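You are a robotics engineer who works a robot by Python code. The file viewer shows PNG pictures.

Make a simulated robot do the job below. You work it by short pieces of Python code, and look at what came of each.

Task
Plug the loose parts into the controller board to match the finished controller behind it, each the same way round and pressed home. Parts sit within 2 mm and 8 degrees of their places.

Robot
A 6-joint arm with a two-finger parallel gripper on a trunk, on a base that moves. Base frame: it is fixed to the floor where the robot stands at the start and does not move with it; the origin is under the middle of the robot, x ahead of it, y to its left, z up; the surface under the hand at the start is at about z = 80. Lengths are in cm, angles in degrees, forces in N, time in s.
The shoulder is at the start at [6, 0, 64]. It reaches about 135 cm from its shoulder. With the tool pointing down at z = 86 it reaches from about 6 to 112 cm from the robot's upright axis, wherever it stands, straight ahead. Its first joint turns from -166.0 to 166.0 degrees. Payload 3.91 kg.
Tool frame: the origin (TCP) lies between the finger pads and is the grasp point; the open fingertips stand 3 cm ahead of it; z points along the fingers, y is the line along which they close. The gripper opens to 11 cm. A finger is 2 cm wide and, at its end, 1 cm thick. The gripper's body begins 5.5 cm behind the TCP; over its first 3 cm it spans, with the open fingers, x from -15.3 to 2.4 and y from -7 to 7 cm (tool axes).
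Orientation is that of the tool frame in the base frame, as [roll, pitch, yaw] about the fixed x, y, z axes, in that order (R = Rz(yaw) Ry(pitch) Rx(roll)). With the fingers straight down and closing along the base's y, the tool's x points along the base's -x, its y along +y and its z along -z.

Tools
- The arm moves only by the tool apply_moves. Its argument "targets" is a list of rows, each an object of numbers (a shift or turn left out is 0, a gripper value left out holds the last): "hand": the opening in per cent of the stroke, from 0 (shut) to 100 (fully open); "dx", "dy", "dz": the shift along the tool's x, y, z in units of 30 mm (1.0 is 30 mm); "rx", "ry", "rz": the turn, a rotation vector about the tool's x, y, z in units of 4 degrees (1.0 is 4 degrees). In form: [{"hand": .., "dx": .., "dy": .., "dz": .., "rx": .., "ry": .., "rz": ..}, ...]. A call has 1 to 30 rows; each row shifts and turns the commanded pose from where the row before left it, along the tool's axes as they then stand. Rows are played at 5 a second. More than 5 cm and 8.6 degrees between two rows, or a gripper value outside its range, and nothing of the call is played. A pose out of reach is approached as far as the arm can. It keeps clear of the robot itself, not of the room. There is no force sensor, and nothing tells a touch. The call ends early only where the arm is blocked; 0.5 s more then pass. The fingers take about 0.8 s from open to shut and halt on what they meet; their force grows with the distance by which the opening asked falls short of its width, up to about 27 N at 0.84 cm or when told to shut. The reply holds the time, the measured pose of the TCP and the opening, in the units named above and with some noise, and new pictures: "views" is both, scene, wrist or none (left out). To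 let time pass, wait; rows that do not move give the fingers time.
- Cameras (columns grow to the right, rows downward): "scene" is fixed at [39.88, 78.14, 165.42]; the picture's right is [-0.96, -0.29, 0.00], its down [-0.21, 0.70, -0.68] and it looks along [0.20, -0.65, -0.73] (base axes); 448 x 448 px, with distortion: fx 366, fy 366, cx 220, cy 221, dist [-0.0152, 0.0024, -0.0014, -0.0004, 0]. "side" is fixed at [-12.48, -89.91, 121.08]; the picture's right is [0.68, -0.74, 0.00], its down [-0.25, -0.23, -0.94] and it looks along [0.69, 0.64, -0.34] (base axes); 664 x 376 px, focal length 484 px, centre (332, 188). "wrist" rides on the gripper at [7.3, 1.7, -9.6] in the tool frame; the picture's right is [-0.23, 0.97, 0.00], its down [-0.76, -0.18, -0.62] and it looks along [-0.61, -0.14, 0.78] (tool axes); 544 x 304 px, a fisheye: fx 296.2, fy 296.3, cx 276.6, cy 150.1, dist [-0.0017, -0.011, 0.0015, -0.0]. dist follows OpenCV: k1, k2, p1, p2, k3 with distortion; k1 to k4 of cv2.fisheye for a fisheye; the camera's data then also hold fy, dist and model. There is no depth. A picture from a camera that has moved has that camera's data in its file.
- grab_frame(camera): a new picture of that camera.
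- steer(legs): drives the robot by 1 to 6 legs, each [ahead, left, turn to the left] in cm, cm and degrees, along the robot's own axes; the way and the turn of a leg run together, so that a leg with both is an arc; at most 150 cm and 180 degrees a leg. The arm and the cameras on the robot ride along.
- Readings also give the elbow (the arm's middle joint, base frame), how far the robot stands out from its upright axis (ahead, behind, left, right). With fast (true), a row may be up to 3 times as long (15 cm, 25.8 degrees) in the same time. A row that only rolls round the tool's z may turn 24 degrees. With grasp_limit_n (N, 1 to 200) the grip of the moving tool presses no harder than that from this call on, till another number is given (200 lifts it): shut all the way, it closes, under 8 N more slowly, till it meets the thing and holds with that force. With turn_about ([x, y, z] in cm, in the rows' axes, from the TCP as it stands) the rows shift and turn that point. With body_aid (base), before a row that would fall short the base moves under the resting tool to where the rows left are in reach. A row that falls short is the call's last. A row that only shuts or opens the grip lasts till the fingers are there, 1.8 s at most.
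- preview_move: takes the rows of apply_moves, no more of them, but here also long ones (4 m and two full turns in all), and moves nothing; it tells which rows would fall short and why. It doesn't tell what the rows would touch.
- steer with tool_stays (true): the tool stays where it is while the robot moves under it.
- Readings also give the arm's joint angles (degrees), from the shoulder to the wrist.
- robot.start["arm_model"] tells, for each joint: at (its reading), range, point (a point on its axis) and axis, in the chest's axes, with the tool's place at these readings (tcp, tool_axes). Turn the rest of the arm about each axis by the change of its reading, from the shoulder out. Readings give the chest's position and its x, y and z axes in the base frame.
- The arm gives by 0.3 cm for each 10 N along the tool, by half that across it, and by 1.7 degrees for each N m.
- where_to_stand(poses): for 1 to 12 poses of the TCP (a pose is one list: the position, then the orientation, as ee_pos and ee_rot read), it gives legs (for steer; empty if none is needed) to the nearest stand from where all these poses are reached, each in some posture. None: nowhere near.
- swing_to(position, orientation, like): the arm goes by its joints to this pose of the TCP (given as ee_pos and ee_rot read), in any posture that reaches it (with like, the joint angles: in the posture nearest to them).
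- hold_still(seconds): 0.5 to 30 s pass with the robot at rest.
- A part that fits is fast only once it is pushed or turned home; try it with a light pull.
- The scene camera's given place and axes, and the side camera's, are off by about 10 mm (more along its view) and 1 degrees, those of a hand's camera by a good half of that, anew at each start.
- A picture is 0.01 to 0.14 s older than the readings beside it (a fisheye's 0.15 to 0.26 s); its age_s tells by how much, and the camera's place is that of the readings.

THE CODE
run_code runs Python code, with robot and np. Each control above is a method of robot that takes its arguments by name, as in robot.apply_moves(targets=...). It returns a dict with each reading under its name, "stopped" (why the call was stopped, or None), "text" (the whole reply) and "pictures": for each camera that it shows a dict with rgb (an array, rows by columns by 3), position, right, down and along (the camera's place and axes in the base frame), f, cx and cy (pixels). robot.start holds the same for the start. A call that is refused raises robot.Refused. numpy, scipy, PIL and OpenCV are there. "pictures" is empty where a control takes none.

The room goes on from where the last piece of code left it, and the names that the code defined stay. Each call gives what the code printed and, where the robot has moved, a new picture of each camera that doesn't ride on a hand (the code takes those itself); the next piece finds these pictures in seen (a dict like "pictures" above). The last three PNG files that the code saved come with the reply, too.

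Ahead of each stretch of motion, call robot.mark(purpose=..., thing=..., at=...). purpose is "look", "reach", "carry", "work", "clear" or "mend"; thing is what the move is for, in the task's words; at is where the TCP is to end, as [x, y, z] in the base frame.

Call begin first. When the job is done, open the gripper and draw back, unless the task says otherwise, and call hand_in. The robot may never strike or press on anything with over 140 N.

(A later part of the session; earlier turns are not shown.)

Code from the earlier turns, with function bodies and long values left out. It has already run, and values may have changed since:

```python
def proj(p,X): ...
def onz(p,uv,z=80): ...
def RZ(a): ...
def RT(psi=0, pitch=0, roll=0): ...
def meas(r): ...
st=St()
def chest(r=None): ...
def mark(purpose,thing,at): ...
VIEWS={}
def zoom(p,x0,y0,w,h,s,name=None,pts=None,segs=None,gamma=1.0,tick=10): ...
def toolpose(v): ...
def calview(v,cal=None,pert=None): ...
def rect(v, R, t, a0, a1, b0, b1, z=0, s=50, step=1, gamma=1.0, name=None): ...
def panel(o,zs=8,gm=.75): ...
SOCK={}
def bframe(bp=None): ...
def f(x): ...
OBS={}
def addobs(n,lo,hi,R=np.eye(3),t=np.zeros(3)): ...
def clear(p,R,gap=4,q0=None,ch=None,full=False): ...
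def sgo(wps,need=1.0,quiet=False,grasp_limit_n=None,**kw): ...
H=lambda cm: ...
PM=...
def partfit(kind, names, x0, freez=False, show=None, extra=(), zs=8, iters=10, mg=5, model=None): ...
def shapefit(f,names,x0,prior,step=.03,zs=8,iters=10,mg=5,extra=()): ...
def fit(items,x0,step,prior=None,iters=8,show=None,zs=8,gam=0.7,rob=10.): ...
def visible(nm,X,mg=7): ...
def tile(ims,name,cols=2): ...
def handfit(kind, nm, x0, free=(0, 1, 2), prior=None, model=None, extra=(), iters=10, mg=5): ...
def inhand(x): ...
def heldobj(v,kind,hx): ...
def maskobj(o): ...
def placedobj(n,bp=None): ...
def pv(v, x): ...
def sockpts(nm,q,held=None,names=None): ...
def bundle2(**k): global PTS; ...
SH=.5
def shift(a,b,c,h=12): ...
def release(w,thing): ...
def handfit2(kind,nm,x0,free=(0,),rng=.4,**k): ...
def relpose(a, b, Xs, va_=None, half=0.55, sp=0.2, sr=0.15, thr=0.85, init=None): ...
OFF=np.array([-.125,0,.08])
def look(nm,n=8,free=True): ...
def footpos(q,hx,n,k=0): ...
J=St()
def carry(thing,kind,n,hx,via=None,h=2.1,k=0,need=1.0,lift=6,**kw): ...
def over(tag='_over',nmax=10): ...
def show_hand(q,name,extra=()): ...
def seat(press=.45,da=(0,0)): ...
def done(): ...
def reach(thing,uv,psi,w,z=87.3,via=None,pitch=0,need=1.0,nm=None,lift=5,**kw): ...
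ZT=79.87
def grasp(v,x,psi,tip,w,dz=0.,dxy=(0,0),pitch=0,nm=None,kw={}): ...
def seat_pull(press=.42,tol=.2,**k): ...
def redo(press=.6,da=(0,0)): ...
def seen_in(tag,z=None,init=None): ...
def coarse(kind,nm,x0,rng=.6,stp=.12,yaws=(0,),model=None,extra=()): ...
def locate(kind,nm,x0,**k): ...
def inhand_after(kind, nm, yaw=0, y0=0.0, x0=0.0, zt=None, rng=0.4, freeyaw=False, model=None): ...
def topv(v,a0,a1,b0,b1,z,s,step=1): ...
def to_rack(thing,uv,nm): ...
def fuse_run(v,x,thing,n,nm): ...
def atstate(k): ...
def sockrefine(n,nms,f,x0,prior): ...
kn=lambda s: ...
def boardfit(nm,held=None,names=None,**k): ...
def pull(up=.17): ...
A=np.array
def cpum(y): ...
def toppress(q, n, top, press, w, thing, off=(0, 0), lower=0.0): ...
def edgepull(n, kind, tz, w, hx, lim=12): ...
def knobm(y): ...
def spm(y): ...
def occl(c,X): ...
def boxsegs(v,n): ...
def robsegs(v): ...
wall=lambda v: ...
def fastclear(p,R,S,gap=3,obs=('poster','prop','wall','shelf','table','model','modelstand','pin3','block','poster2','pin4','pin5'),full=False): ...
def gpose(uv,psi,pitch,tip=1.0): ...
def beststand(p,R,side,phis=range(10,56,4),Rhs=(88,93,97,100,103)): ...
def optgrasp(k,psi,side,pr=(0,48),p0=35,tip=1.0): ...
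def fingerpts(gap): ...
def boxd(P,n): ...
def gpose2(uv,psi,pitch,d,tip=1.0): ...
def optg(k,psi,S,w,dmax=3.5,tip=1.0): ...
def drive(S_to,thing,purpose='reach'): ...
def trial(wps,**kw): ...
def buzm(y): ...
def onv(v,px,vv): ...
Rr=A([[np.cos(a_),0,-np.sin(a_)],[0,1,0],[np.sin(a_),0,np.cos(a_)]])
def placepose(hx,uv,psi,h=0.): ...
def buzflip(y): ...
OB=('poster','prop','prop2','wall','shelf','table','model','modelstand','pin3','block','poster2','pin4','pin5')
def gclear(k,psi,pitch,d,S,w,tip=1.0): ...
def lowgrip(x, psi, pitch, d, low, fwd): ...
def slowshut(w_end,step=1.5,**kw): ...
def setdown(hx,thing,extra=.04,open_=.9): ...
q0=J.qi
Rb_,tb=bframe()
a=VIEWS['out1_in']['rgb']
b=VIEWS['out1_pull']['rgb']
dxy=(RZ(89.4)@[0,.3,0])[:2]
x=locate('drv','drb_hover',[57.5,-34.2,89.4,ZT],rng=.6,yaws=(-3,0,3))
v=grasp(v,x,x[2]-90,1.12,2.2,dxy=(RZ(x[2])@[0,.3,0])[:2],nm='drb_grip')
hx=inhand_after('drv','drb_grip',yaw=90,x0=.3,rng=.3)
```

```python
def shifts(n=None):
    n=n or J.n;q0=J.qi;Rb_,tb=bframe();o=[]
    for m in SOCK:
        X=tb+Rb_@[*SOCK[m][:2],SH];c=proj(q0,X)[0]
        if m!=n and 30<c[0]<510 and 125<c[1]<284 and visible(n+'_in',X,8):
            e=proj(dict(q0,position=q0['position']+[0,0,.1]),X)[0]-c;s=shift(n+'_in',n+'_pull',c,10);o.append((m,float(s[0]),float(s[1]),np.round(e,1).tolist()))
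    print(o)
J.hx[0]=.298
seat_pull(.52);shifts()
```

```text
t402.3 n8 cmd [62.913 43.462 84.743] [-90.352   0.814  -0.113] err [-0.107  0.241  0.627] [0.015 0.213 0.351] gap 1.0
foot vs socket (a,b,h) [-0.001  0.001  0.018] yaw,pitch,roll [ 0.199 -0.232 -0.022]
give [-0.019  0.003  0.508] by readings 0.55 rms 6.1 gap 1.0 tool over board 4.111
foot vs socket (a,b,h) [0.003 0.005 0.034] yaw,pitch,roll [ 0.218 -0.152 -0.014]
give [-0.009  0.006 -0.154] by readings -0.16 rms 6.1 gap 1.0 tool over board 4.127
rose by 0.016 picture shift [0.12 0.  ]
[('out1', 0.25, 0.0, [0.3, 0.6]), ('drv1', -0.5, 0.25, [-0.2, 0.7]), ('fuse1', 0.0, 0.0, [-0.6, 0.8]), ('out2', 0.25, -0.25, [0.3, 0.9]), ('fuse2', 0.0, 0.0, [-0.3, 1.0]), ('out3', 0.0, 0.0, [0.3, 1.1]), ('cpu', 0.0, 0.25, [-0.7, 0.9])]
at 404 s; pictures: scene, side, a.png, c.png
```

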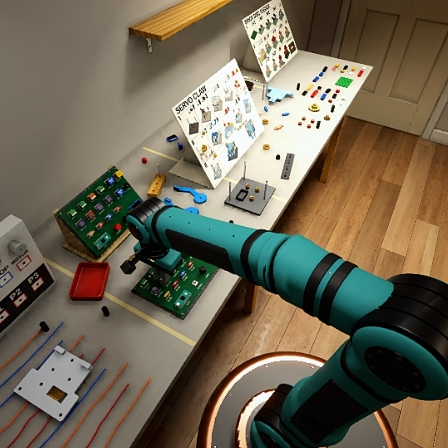

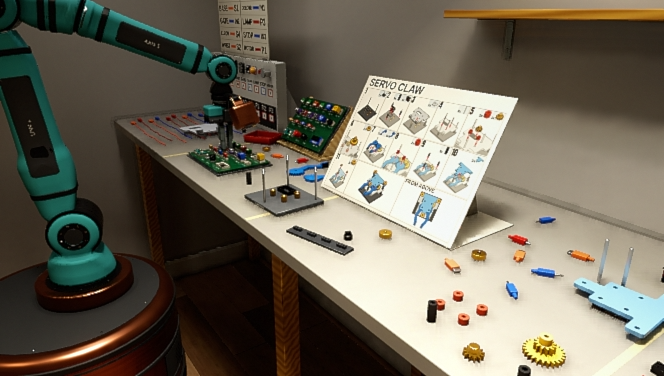

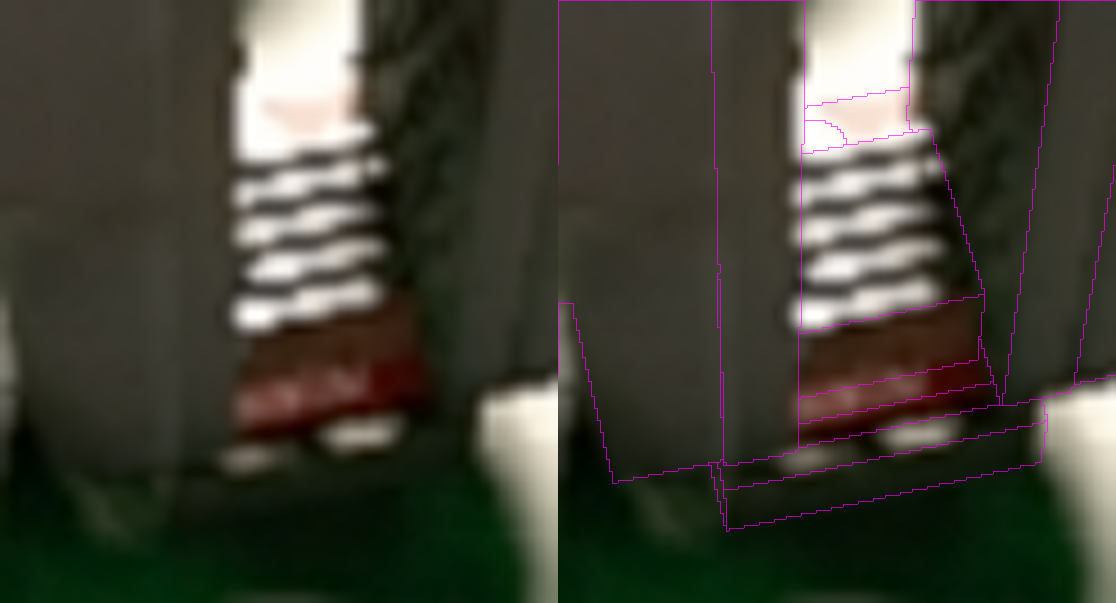

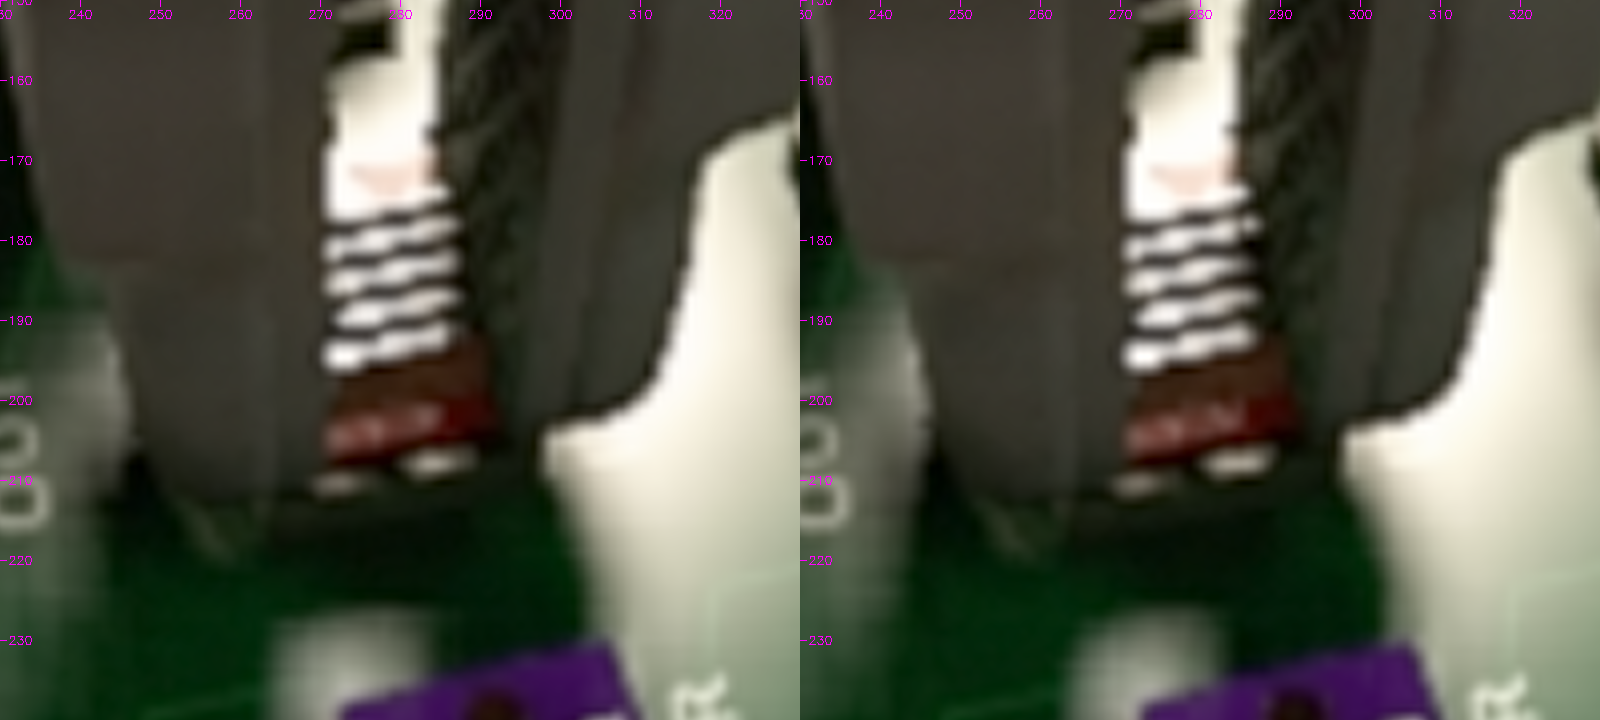

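```python
for psi,pitch in((-90,0),(-90,6),(-90,12),(-75,6),(-65,8),(-105,8)):
    p,R=gpose((100.5,2.7),psi,pitch,.55);print(psi,pitch,clear(p,R,3,full=True)[0][:4],'| up',clear(p+[0,0,3.3],R,3)[0][:2])
R=RT(-80,8);tg=A([100.5,2.7,83.8])-R@[0,0,3]-OFF
wK=[(st.p+[0,0,6],None),((72,30,97),RT(-85,8),H(3)),((85,21,99),RT(-80,10)),((97.5,15,95),R),(tg+[0,1,3],R),(tg,R)]
trial(wK,blend=5,vend=.8)
print(OBS['model'])
```

```text
-90 0 [(1.6, 'rail', 'wall'), (1.8, 'teal', 'wall'), (2.5, 'wrist', 'wall'), (2.7, 'fore', 'poster')] | up [(1.6, 'rail', 'wall'), (1.8, 'teal', 'wall')]
-90 6 [(1.6, 'rail', 'wall'), (1.8, 'teal', 'wall'), (2.6, 'wrist', 'wall'), (4.3, 'cam', 'wall')] | up [(1.6, 'rail', 'wall'), (1.8, 'teal', 'wall')]
-90 12 [(1.6, 'rail', 'wall'), (1.8, 'teal', 'wall'), (2.7, 'wrist', 'wall'), (4.3, 'cam', 'wall')] | up [(1.6, 'rail', 'wall'), (1.8, 'teal', 'wall')]
-75 6 [(1.6, 'rail', 'wall'), (1.7, 'brown', 'wall'), (1.7, 'teal', 'wall'), (3.2, 'wrist', 'wall')] | up [(1.6, 'rail', 'wall'), (1.7, 'brown', 'wall')]
-65 8 [(-0.4, 'brown', 'wall'), (1.9, 'rail', 'wall'), (2.0, 'teal', 'wall'), (4.0, 'wrist', 'wall')] | up [(-0.4, 'brown', 'wall'), (1.9, 'rail', 'wall')]
-105 8 [(0.9, 'teal', 'wall'), (1.0, 'rail', 'wall'), (1.4, 'cam', 'wall'), (1.8, 'wrist', 'wall')] | up [(0.9, 'teal', 'wall'), (1.0, 'rail', 'wall')]
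rows 20 nearest [(1.5, 'rail', 'wall', 17), (1.6, 'teal', 'wall', 17), (2.4, 'finger', 'model', 10)] joint margin 23 ik 0.00
(array([[ 0.643, -0.   , -0.766],
       [ 0.   ,  1.   , -0.   ],
       [ 0.766,  0.   ,  0.643]]), array([88.406, 34.68 , 88.319]), array([ -8.3, -11.7,  -1.2]), array([ 8.5, 11.7,  2.3]))
at 404 s; pictures: none, as the robot has not moved
```

```python
done()
R=RT(-82,5);tg=A([100.3,2.9,83.8])-R@[0,0,3]-OFF;mark('reach','red knob',tg-[0,0,3.3])
wK=[(st.p+[0,0,6],None),((72,29,97),RT(-85,8),H(3.2)),((85,20.5,99.5),RT(-80,10)),((97.5,15,95),R),(tg+[0,1,3],R),(tg,R)]
sgo(wK,need=1.5,blend=5,vend=.8)
v=look('kr_hover')
x=locate('knob','kr_hover',[100.5,2.7,0,ZT],rng=.72)
zoom(v,0,0,544,304,3.4,'a.png',segs=boxsegs(v,'poster')+boxsegs(v,'prop2'),gamma=.7,tick=50);
```

```text
rows 20 nearest [(1.6, 'rail', 'wall', 17), (1.7, 'teal', 'wall', 17), (2.1, 'brown', 'poster', 10)] joint margin 23 ik 0.00
t410.2 n20 cmd [100.389   3.159  86.709] [-82.   5.   0.] err [ 0.041  0.328 -0.119] [-0.183  0.578  0.147] gap 3.2
knob [100.086   2.826   0.     79.87 ] sd [ 0.004  0.006 20.   ] rms 5.0
at 411 s; pictures: scene, side, b.png, a.png
```

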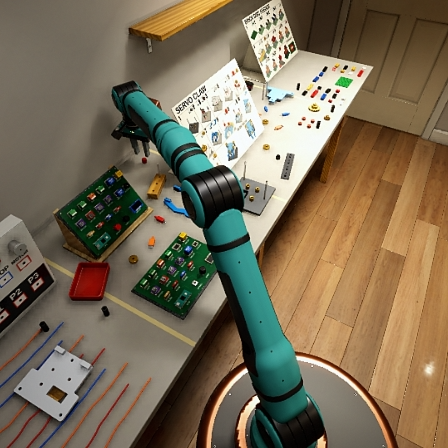

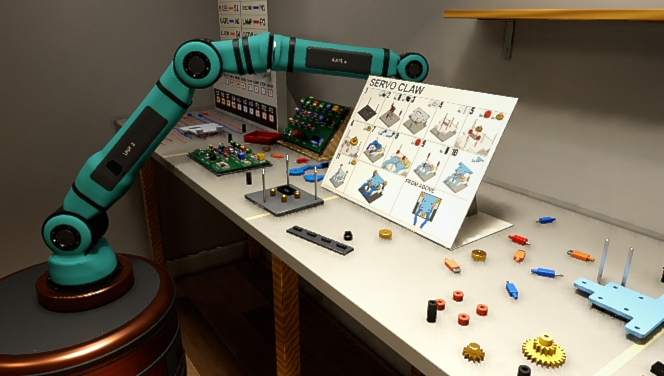

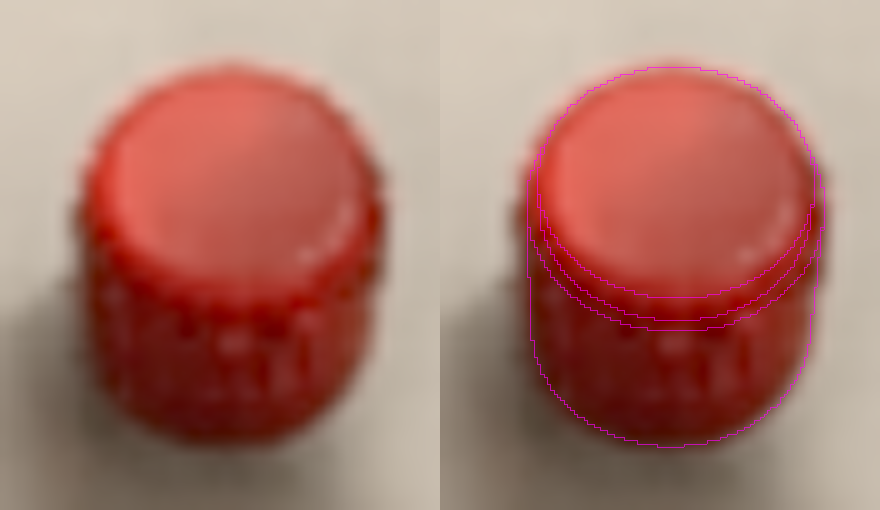

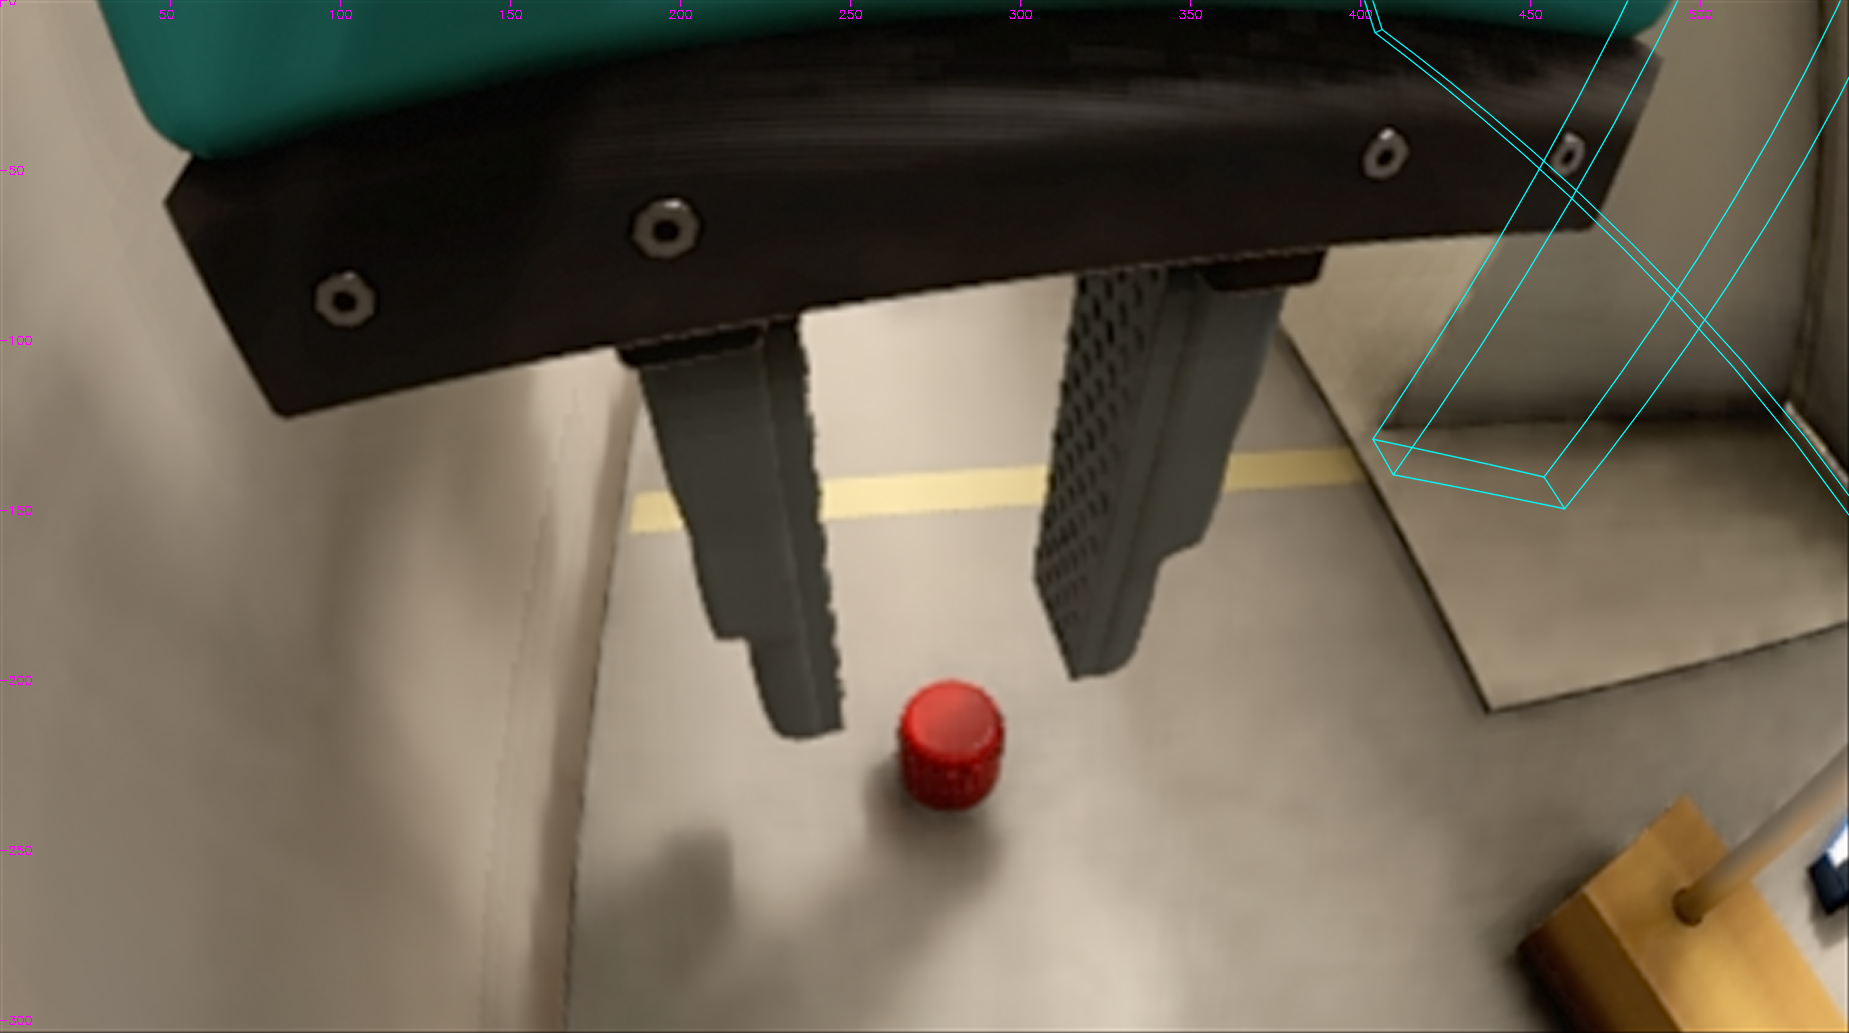

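```python
OFF0=OFF.copy()
def localoff(nm):
    e=np.mean([st.log[-1][3]-st.log[-1][1],meas(st.last)[0]-st.p,toolpose(VIEWS[nm])[0]-st.p],0);OFF[:]=e
    VIEWS[nm]['pert']=np.r_[st.p+OFF-toolpose(VIEWS[nm])[0],0,0,0];print('local offset',e);return calview(VIEWS[nm])
v=localoff('kr_hover');x=partfit('knob',['kr_hover'],x)
v=grasp(v,x,-82,.5,2.6,pitch=5,nm='kr_grip')
hx=inhand_after('knob','kr_grip',yaw=90,rng=.3)
h2=handfit('knob','kr_grip',hx,free=(0,1,3))
print(onz(calview(VIEWS['kr_hover']),A([[438,209.5],[408,125.5],[497,268]]),80.05))
```

```text
local offset [-0.009  0.281 -0.129]
knob [100.215   3.127   0.018  79.87 ] sd [ 0.004  0.005 20.   ] rms 4.5
t412.5 n1 cmd [100.188   3.105  83.488] [-82.27    5.001  -0.529] err [-0.109  0.348 -0.028] [-0.044  0.329 -0.112] gap 1.68
in hand [-0.093  0.    90.     3.483  5.001] slide [-0.05] tips over foot 0.49 rms 4.5 gap 1.68
in hand [-0.088  0.002 90.     3.489  5.001] sd [0.027 0.011 0.038] rms 4.5
[[89.315  3.635 80.05 ]
 [88.021 -4.903 80.05 ]
 [86.431  9.004 80.05 ]]
at 413 s; pictures: scene, side, c.png
```

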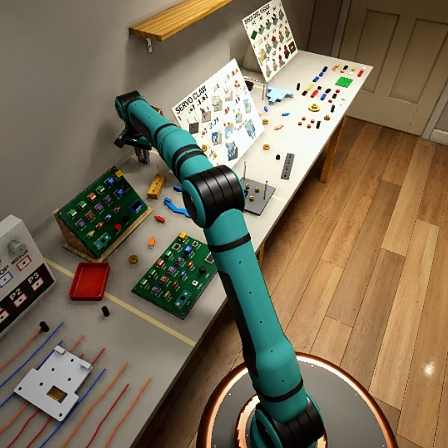

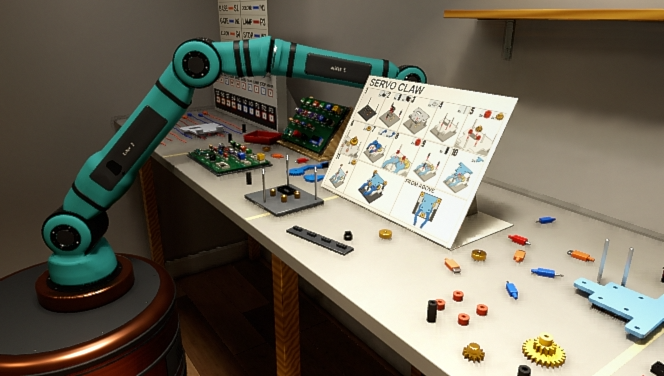

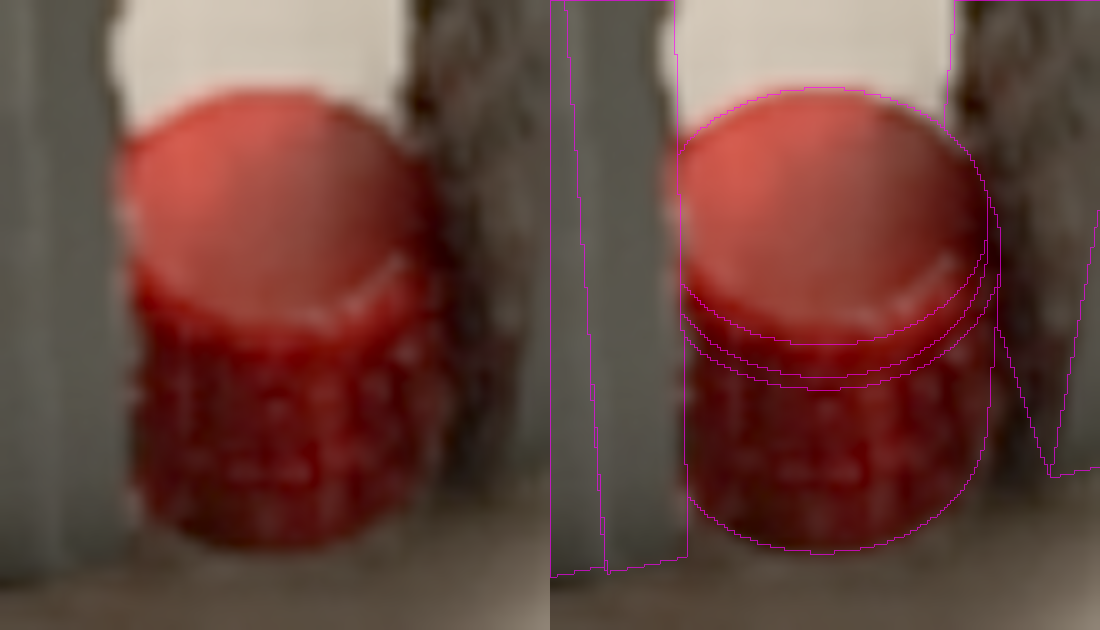

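```python
OFFB=A([-.12,.12,.11]);OFF[:]=OFFB
q=carry('red knob','knob','speed',hx,via=[(st.p+[0,.5,5],None),((97.5,15,95),RT(-82,5)),((85,20.8,100),RT(-80,8)),((70,30,97),RT(-87,5))],h=2.9,need=1.5,blend=5)
h2=handfit('knob',J.nm,J.hx,free=(0,1))
```

```text
rows 20 nearest [(1.8, 'rail', 'wall', 0), (2.0, 'teal', 'wall', 0), (2.1, 'brown', 'poster', 7)] joint margin 18 ik 0.00
t418.4 n20 cmd [55.25  39.891 87.515] [-90.149   5.001   0.   ] err [-0.3    0.128  0.165] [0.001 0.398 0.214] gap 1.68
board 10 [-0.006 -0.011  0.071  0.066  0.076 -0.045] sd [0.003 0.003 0.005 0.023 0.021 0.015] rms 7.0
gap 1.68 seen-cmd [-0.192  0.108  0.183]
foot vs socket (a,b,h) [-0.104 -0.005  2.973] yaw,pitch,roll [0.059 0.538 0.111]
in hand [-0.089  0.    90.     3.483  5.001] sd [0.003 0.003] rms 6.8
at 419 s; pictures: scene, side, b.png, a.png
```

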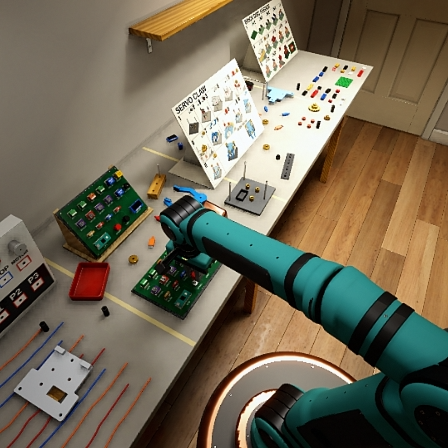

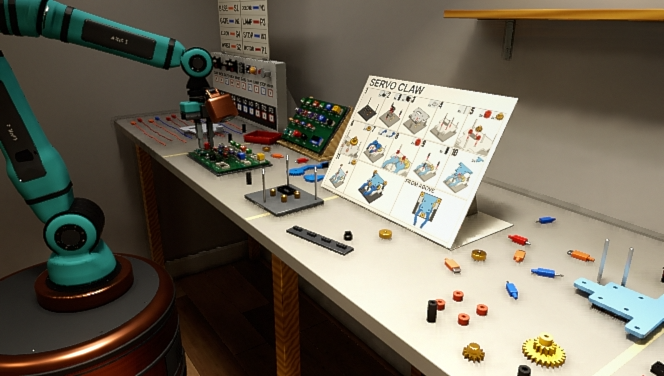

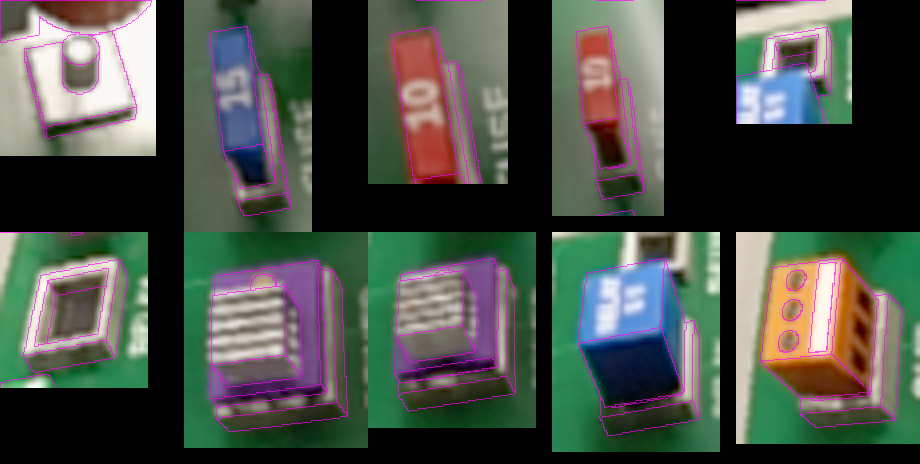

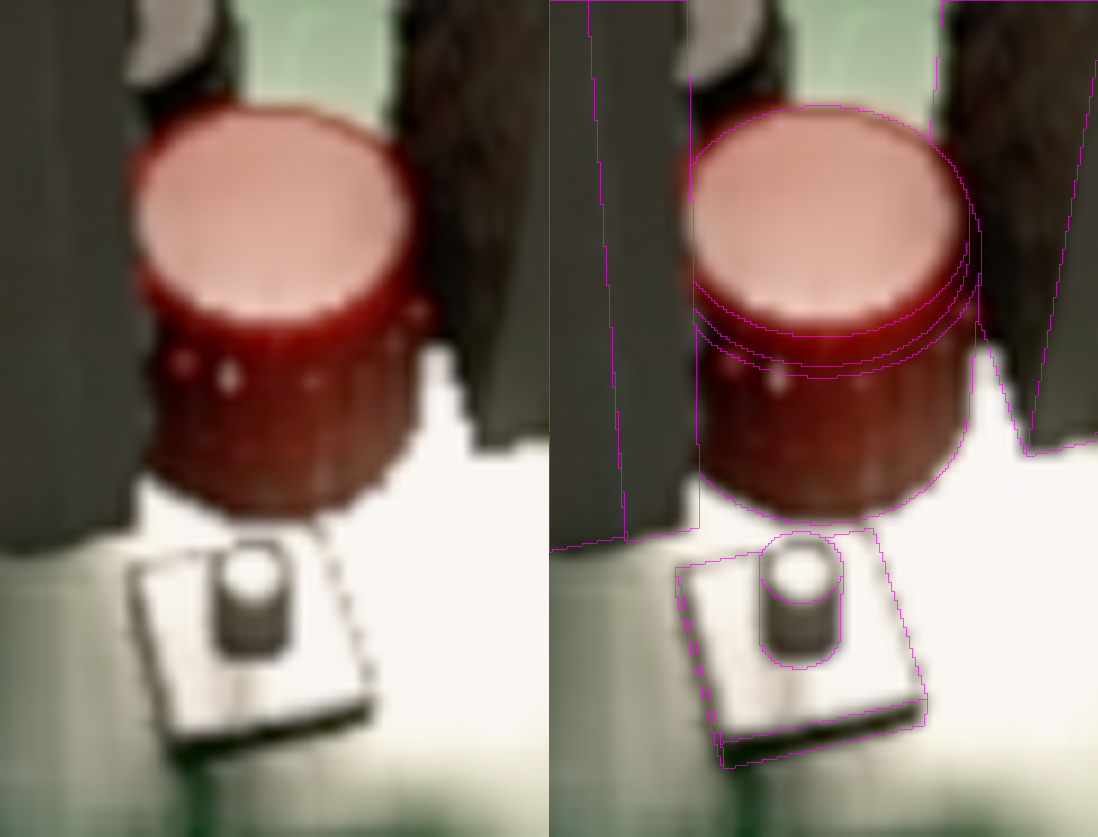

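```python
J.hx[0]=-.09
seat_pull(.6,tol=.25);shifts()
```

```text
t421.1 n10 cmd [55.322 39.906 84.502] [-90.207   5.111  -0.536] err [-0.216  0.197  0.718] [0.012 0.339 0.125] gap 1.68
foot vs socket (a,b,h) [-0.042  0.08   0.582] yaw,pitch,roll [ 0.216 -0.094  0.243]
give [-0.049  0.066  0.623] by readings 0.63 rms 6.8 gap 1.68 tool over board 4.060
foot vs socket (a,b,h) [-0.044  0.067  0.551] yaw,pitch,roll [ 0.276 -0.001  0.393]
give [-0.045  0.043 -0.2  ] by readings -0.22 rms 6.8 gap 1.68 tool over board 4.030
rose by -0.030 picture shift [-0.25 -0.25]
[('fuse2', 0.0, 0.25, [0.4, 0.7]), ('out3', -0.5, -0.5, [0.9, 0.9]), ('drv3', -0.25, -0.25, [0.7, 1.0]), ('fuse3', -0.25, -0.25, [0.4, 1.0]), ('out4', -0.25, -0.75, [0.7, 1.0]), ('drv4', -0.5, -0.25, [0.5, 1.1]), ('fuse4', 0.0, -0.25, [0.3, 1.1]), ('rel1', -0.25, -0.75, [0.5, 1.0])]
at 423 s; pictures: scene, side, a.png, c.png
```

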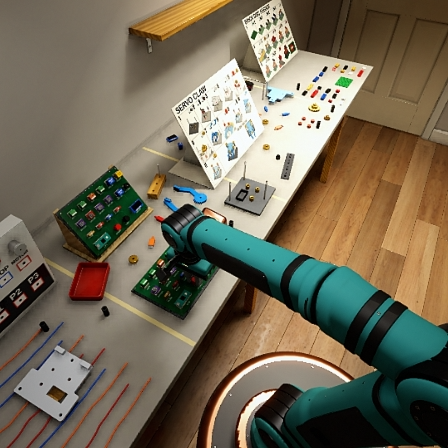

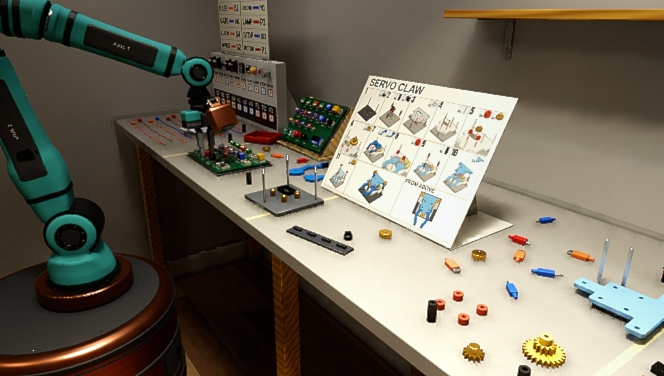

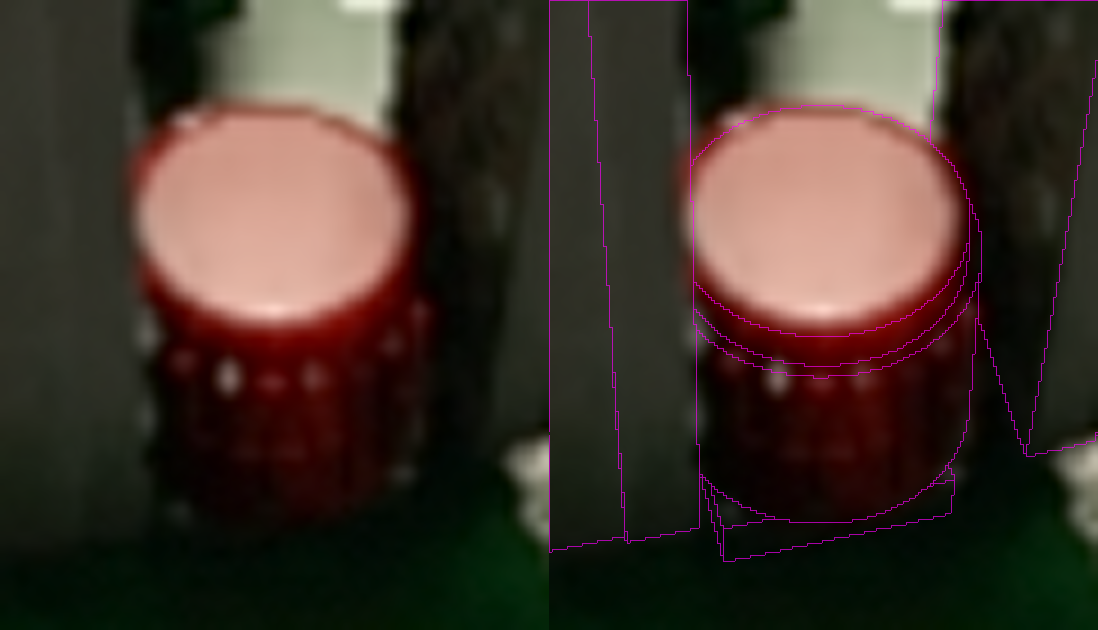

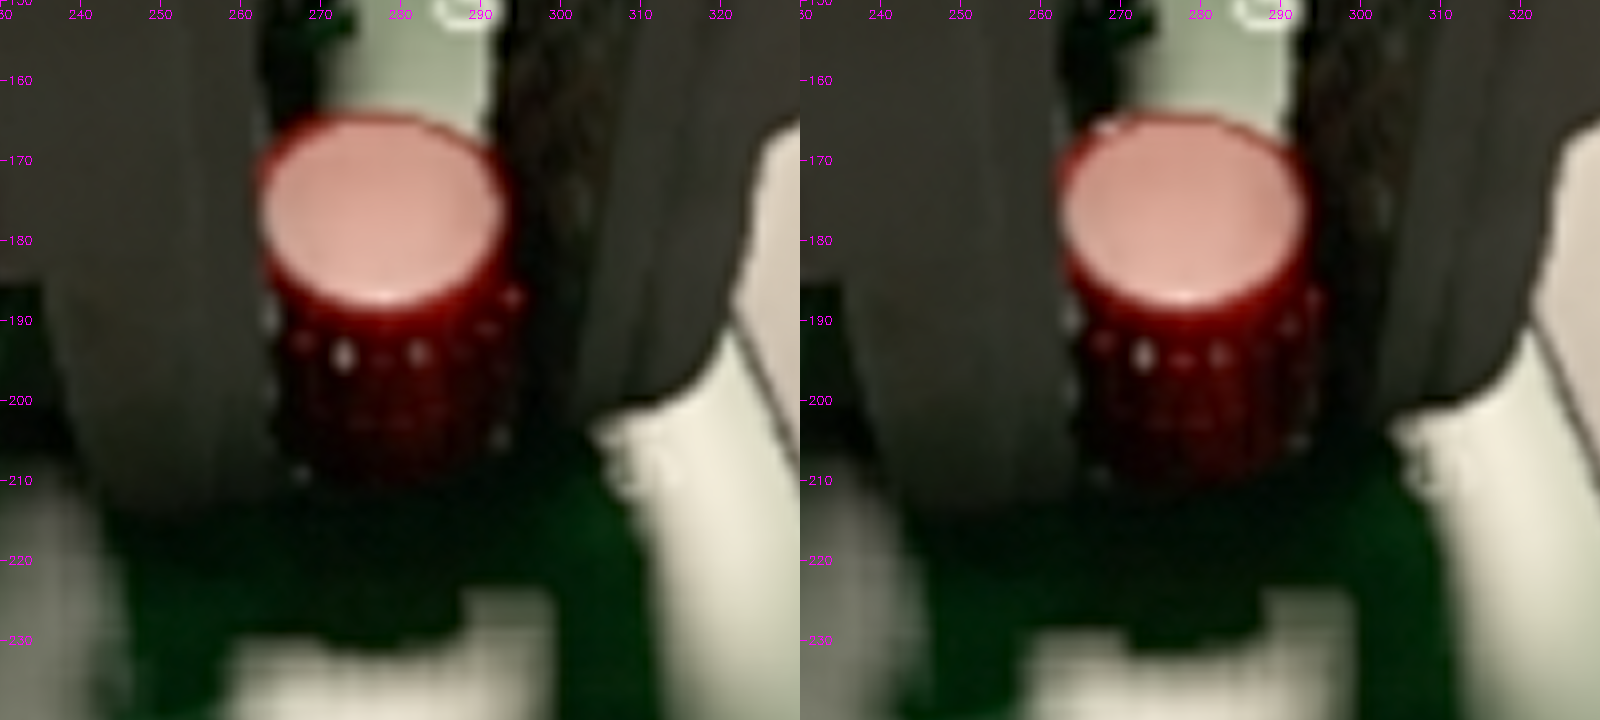

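```python
out=[]
for nm in('g3_hover','bz_hover','C2'):
    xx=partfit('rel',[nm],coarse('rel',nm,A([93.35,-10.6,42,ZT]),rng=1.,stp=.25,yaws=(-8,0,8)));out.append(panel(fit.out[0],10)[1])
def dispm(y):
    ha,hb,zt,a0,a1,sb,zs_=y[:7]
    return [('b','pcb',A([-ha,-hb,.62]),A([ha,hb,zt])),('b','scr',A([a0,-sb,zt]),A([a1,sb,zs_])),('b','plug',A([-.875,-1.875,0]),A([.875,1.875,.62]))]
for nm in('dr_hover','g3_hover','C2'):
    x0=coarse('disp',nm,A([99.6,-14,-22,ZT]),rng=1.,stp=.25,yaws=(-4,0,4))
    y,P_=shapefit(dispm,[nm],np.r_[x0[:3],1.225,2.25,.8,-.525,1.025,1.79,1.3],.1,zs=8);out.append(P_[1])
tile(out,'a.png',cols=3)
```

```text
rel [ 93.124 -10.218  43.339  79.87 ] sd [0.008 0.025 0.719] rms 6.2
rel [ 93.33  -10.354  39.006  79.87 ] sd [0.009 0.026 1.31 ] rms 4.2
rel [ 93.46  -11.113  44.47   79.87 ] sd [0.022 0.034 1.354] rms 5.2
[ 99.378 -13.747 -21.59    1.138   2.25    0.853  -0.563   1.064   1.737   1.332] sd [0.008 0.015 0.27  0.018 0.029 0.012 0.013 0.017 0.021 0.009] rms 5.4
[ 99.331 -13.714 -21.425   1.187   2.188   0.837  -0.559   1.036   1.802   1.357] sd [0.007 0.011 0.217 0.015 0.021 0.009 0.014 0.013 0.015 0.006] rms 5.5
[ 99.658 -14.508 -21.915   1.161   2.218   0.854  -0.51    0.975   1.769   1.255] sd [0.016 0.022 0.55  0.04  0.039 0.019 0.032 0.031 0.025 0.019] rms 5.3
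at 423 s; pictures: a.png
```

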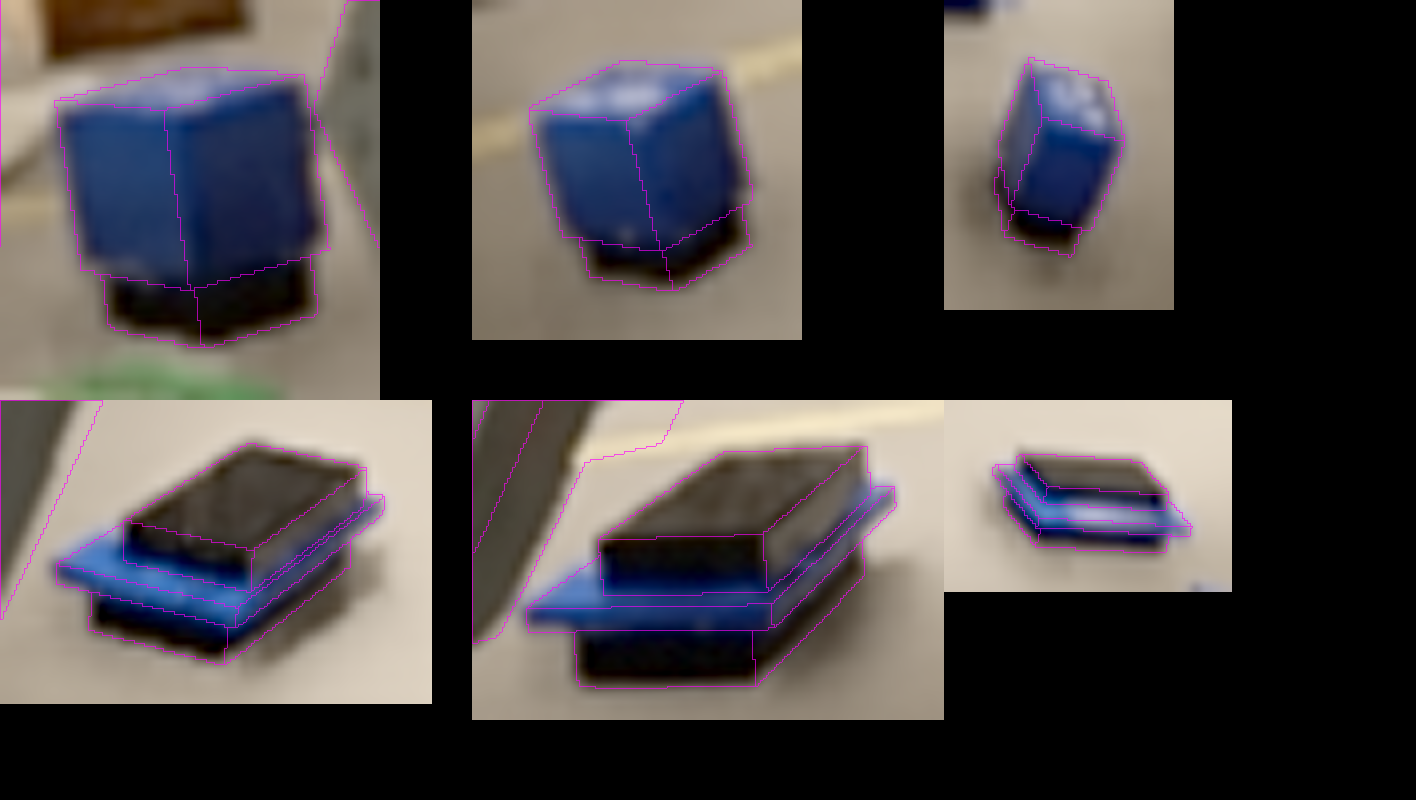

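```python
PM['disp']=dispm([1.18,2.23,.85,-.56,1.05,1.78,1.35])
xA=A([93.3,-10.65,43,ZT]);xO=A([99.45,-14.1,-21.5,ZT]);S=chest()[0];print(S)
addobs('prop2',(0,-5.2,0),(22.2,-4.4,7),Rr,(88.3,0,80))
def scan(x,w,psis,low,fwdf,ds,pitches):
    for psi in psis:
        L=[]
        for d in ds:
            for pitch in pitches:
                p,R=lowgrip(x,psi,pitch,d,low,fwdf(pitch));c=fastclear(p,R,S,obs=OB,full=True)
                if not c: continue
                P=fingerpts(2*d+w+1.2)@R.T+p;c=sorted(c+[(round(boxd(P,'prop2')+.7,2),'finger+.7','prop2')])
                L.append((min(c[0][0],3)-.1*d-.01*pitch,pitch,d,c[:4]))
        L.sort(key=lambda r:-r[0]);print(psi,*L[0][1:])
scan(xA,1.9,(-137,-130,-125,-120),.6,lambda p:.5,(0,.5,1,1.5,2,2.5),range(30,48,2))
scan(xO,2.4,(-111.5,-107,-103,-99),.25,lambda p:.6,(1.5,2,2.5,3,3.5),range(32,48,2))
```

```text
[19.609 53.578 63.92 ]
-137 36 2 [(1.67, 'finger+.7', 'prop2'), (1.72, 'wrist', 'wall'), (1.96, 'fore', 'poster'), (3.13, 'upper2', 'table')]
-130 38 1.5 [(2.35, 'wrist', 'wall'), (2.48, 'finger+.7', 'prop2'), (2.54, 'fore', 'poster'), (3.6, 'rail', 'prop2')]
-125 40 1 [(2.7, 'wrist', 'wall'), (3.11, 'fore', 'poster'), (3.21, 'finger+.7', 'prop2'), (3.4, 'rail', 'prop2')]
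-120 40 0 [(2.97, 'wrist', 'wall'), (3.06, 'fore', 'poster'), (3.59, 'rail', 'prop2'), (4.09, 'cam', 'table')]
-111.5 38 3.5 [(2.07, 'fore', 'poster'), (2.2, 'wrist', 'wall'), (3.37, 'upper2', 'table'), (4.82, 'finger+.7', 'prop2')]
-107 42 3.5 [(2.79, 'fore', 'poster'), (3.1, 'wrist', 'wall'), (3.24, 'cam', 'table'), (4.67, 'finger+.7', 'prop2')]
-103 42 2 [(2.71, 'wrist', 'wall'), (2.75, 'fore', 'poster'), (3.24, 'cam', 'table'), (6.0, 'rail', 'prop2')]
-99 44 1.5 [(2.74, 'cam', 'table'), (2.82, 'teal', 'wall'), (3.04, 'fore', 'poster'), (6.0, 'rail', 'prop2')]
at 423 s; pictures: none, as the robot has not moved
```

```python
OFFL=A([-.03,.3,-.1])
p,R=lowgrip(xA,-128,39,1.3,.6,.5);g=5.8
wA=[(st.p+[0,0,6],None),((71,30,98),RT(-92,10),H(4)),((85,20,100),RT(-92,18)),((96,9,94),RT(-100,27),H(g)),(p+[.6,8,4.5]-OFFL,RT(-119,38)),(p+[.3,2,2]-OFFL,R)]
d,jm,e=trial(wA,blend=5,vend=.7)
if d>=1.5:
    done();mark('reach','blue 5 V relay',p);sgo(wA,need=1.5,blend=5,vend=.7)
    look('ra_hover');v=localoff('ra_hover')
    x=locate('rel','ra_hover',xA,rng=.72,yaws=(-5,0,5));r1=fit.rms
    zoom(v,0,0,544,304,3.4,'a.png',segs=boxsegs(v,'poster')+boxsegs(v,'prop2'),gamma=.7,tick=50)
    tile([rect(v,RZ(x[2]),A([x[0],x[1],ZT]),-1.3,1.3,-1.5,1.5,z=2.2,s=200,step=0,gamma=.8)],'c.png')
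```

```text
rows 22 nearest [(1.7, 'finger', 'prop2', 19), (2.0, 'brown', 'poster', 12), (2.1, 'wrist', 'wall', 21)] joint margin 17 ik 0.00
rows 22 nearest [(1.7, 'finger', 'prop2', 19), (2.0, 'brown', 'poster', 12), (2.1, 'wrist', 'wall', 21)] joint margin 17 ik 0.00
t428.5 n22 cmd [93.46  -7.056 85.531] [-128.   39.    0.] err [-0.175  0.242  0.059] [0.206 0.43  0.122] gap 5.84
local offset [-0.212  0.262  0.022]
rel [ 93.041 -10.777  43.383  79.87 ] sd [0.008 0.01  0.634] rms 5.1
at 429 s; pictures: scene, side, b.png, a.png, c.png
```

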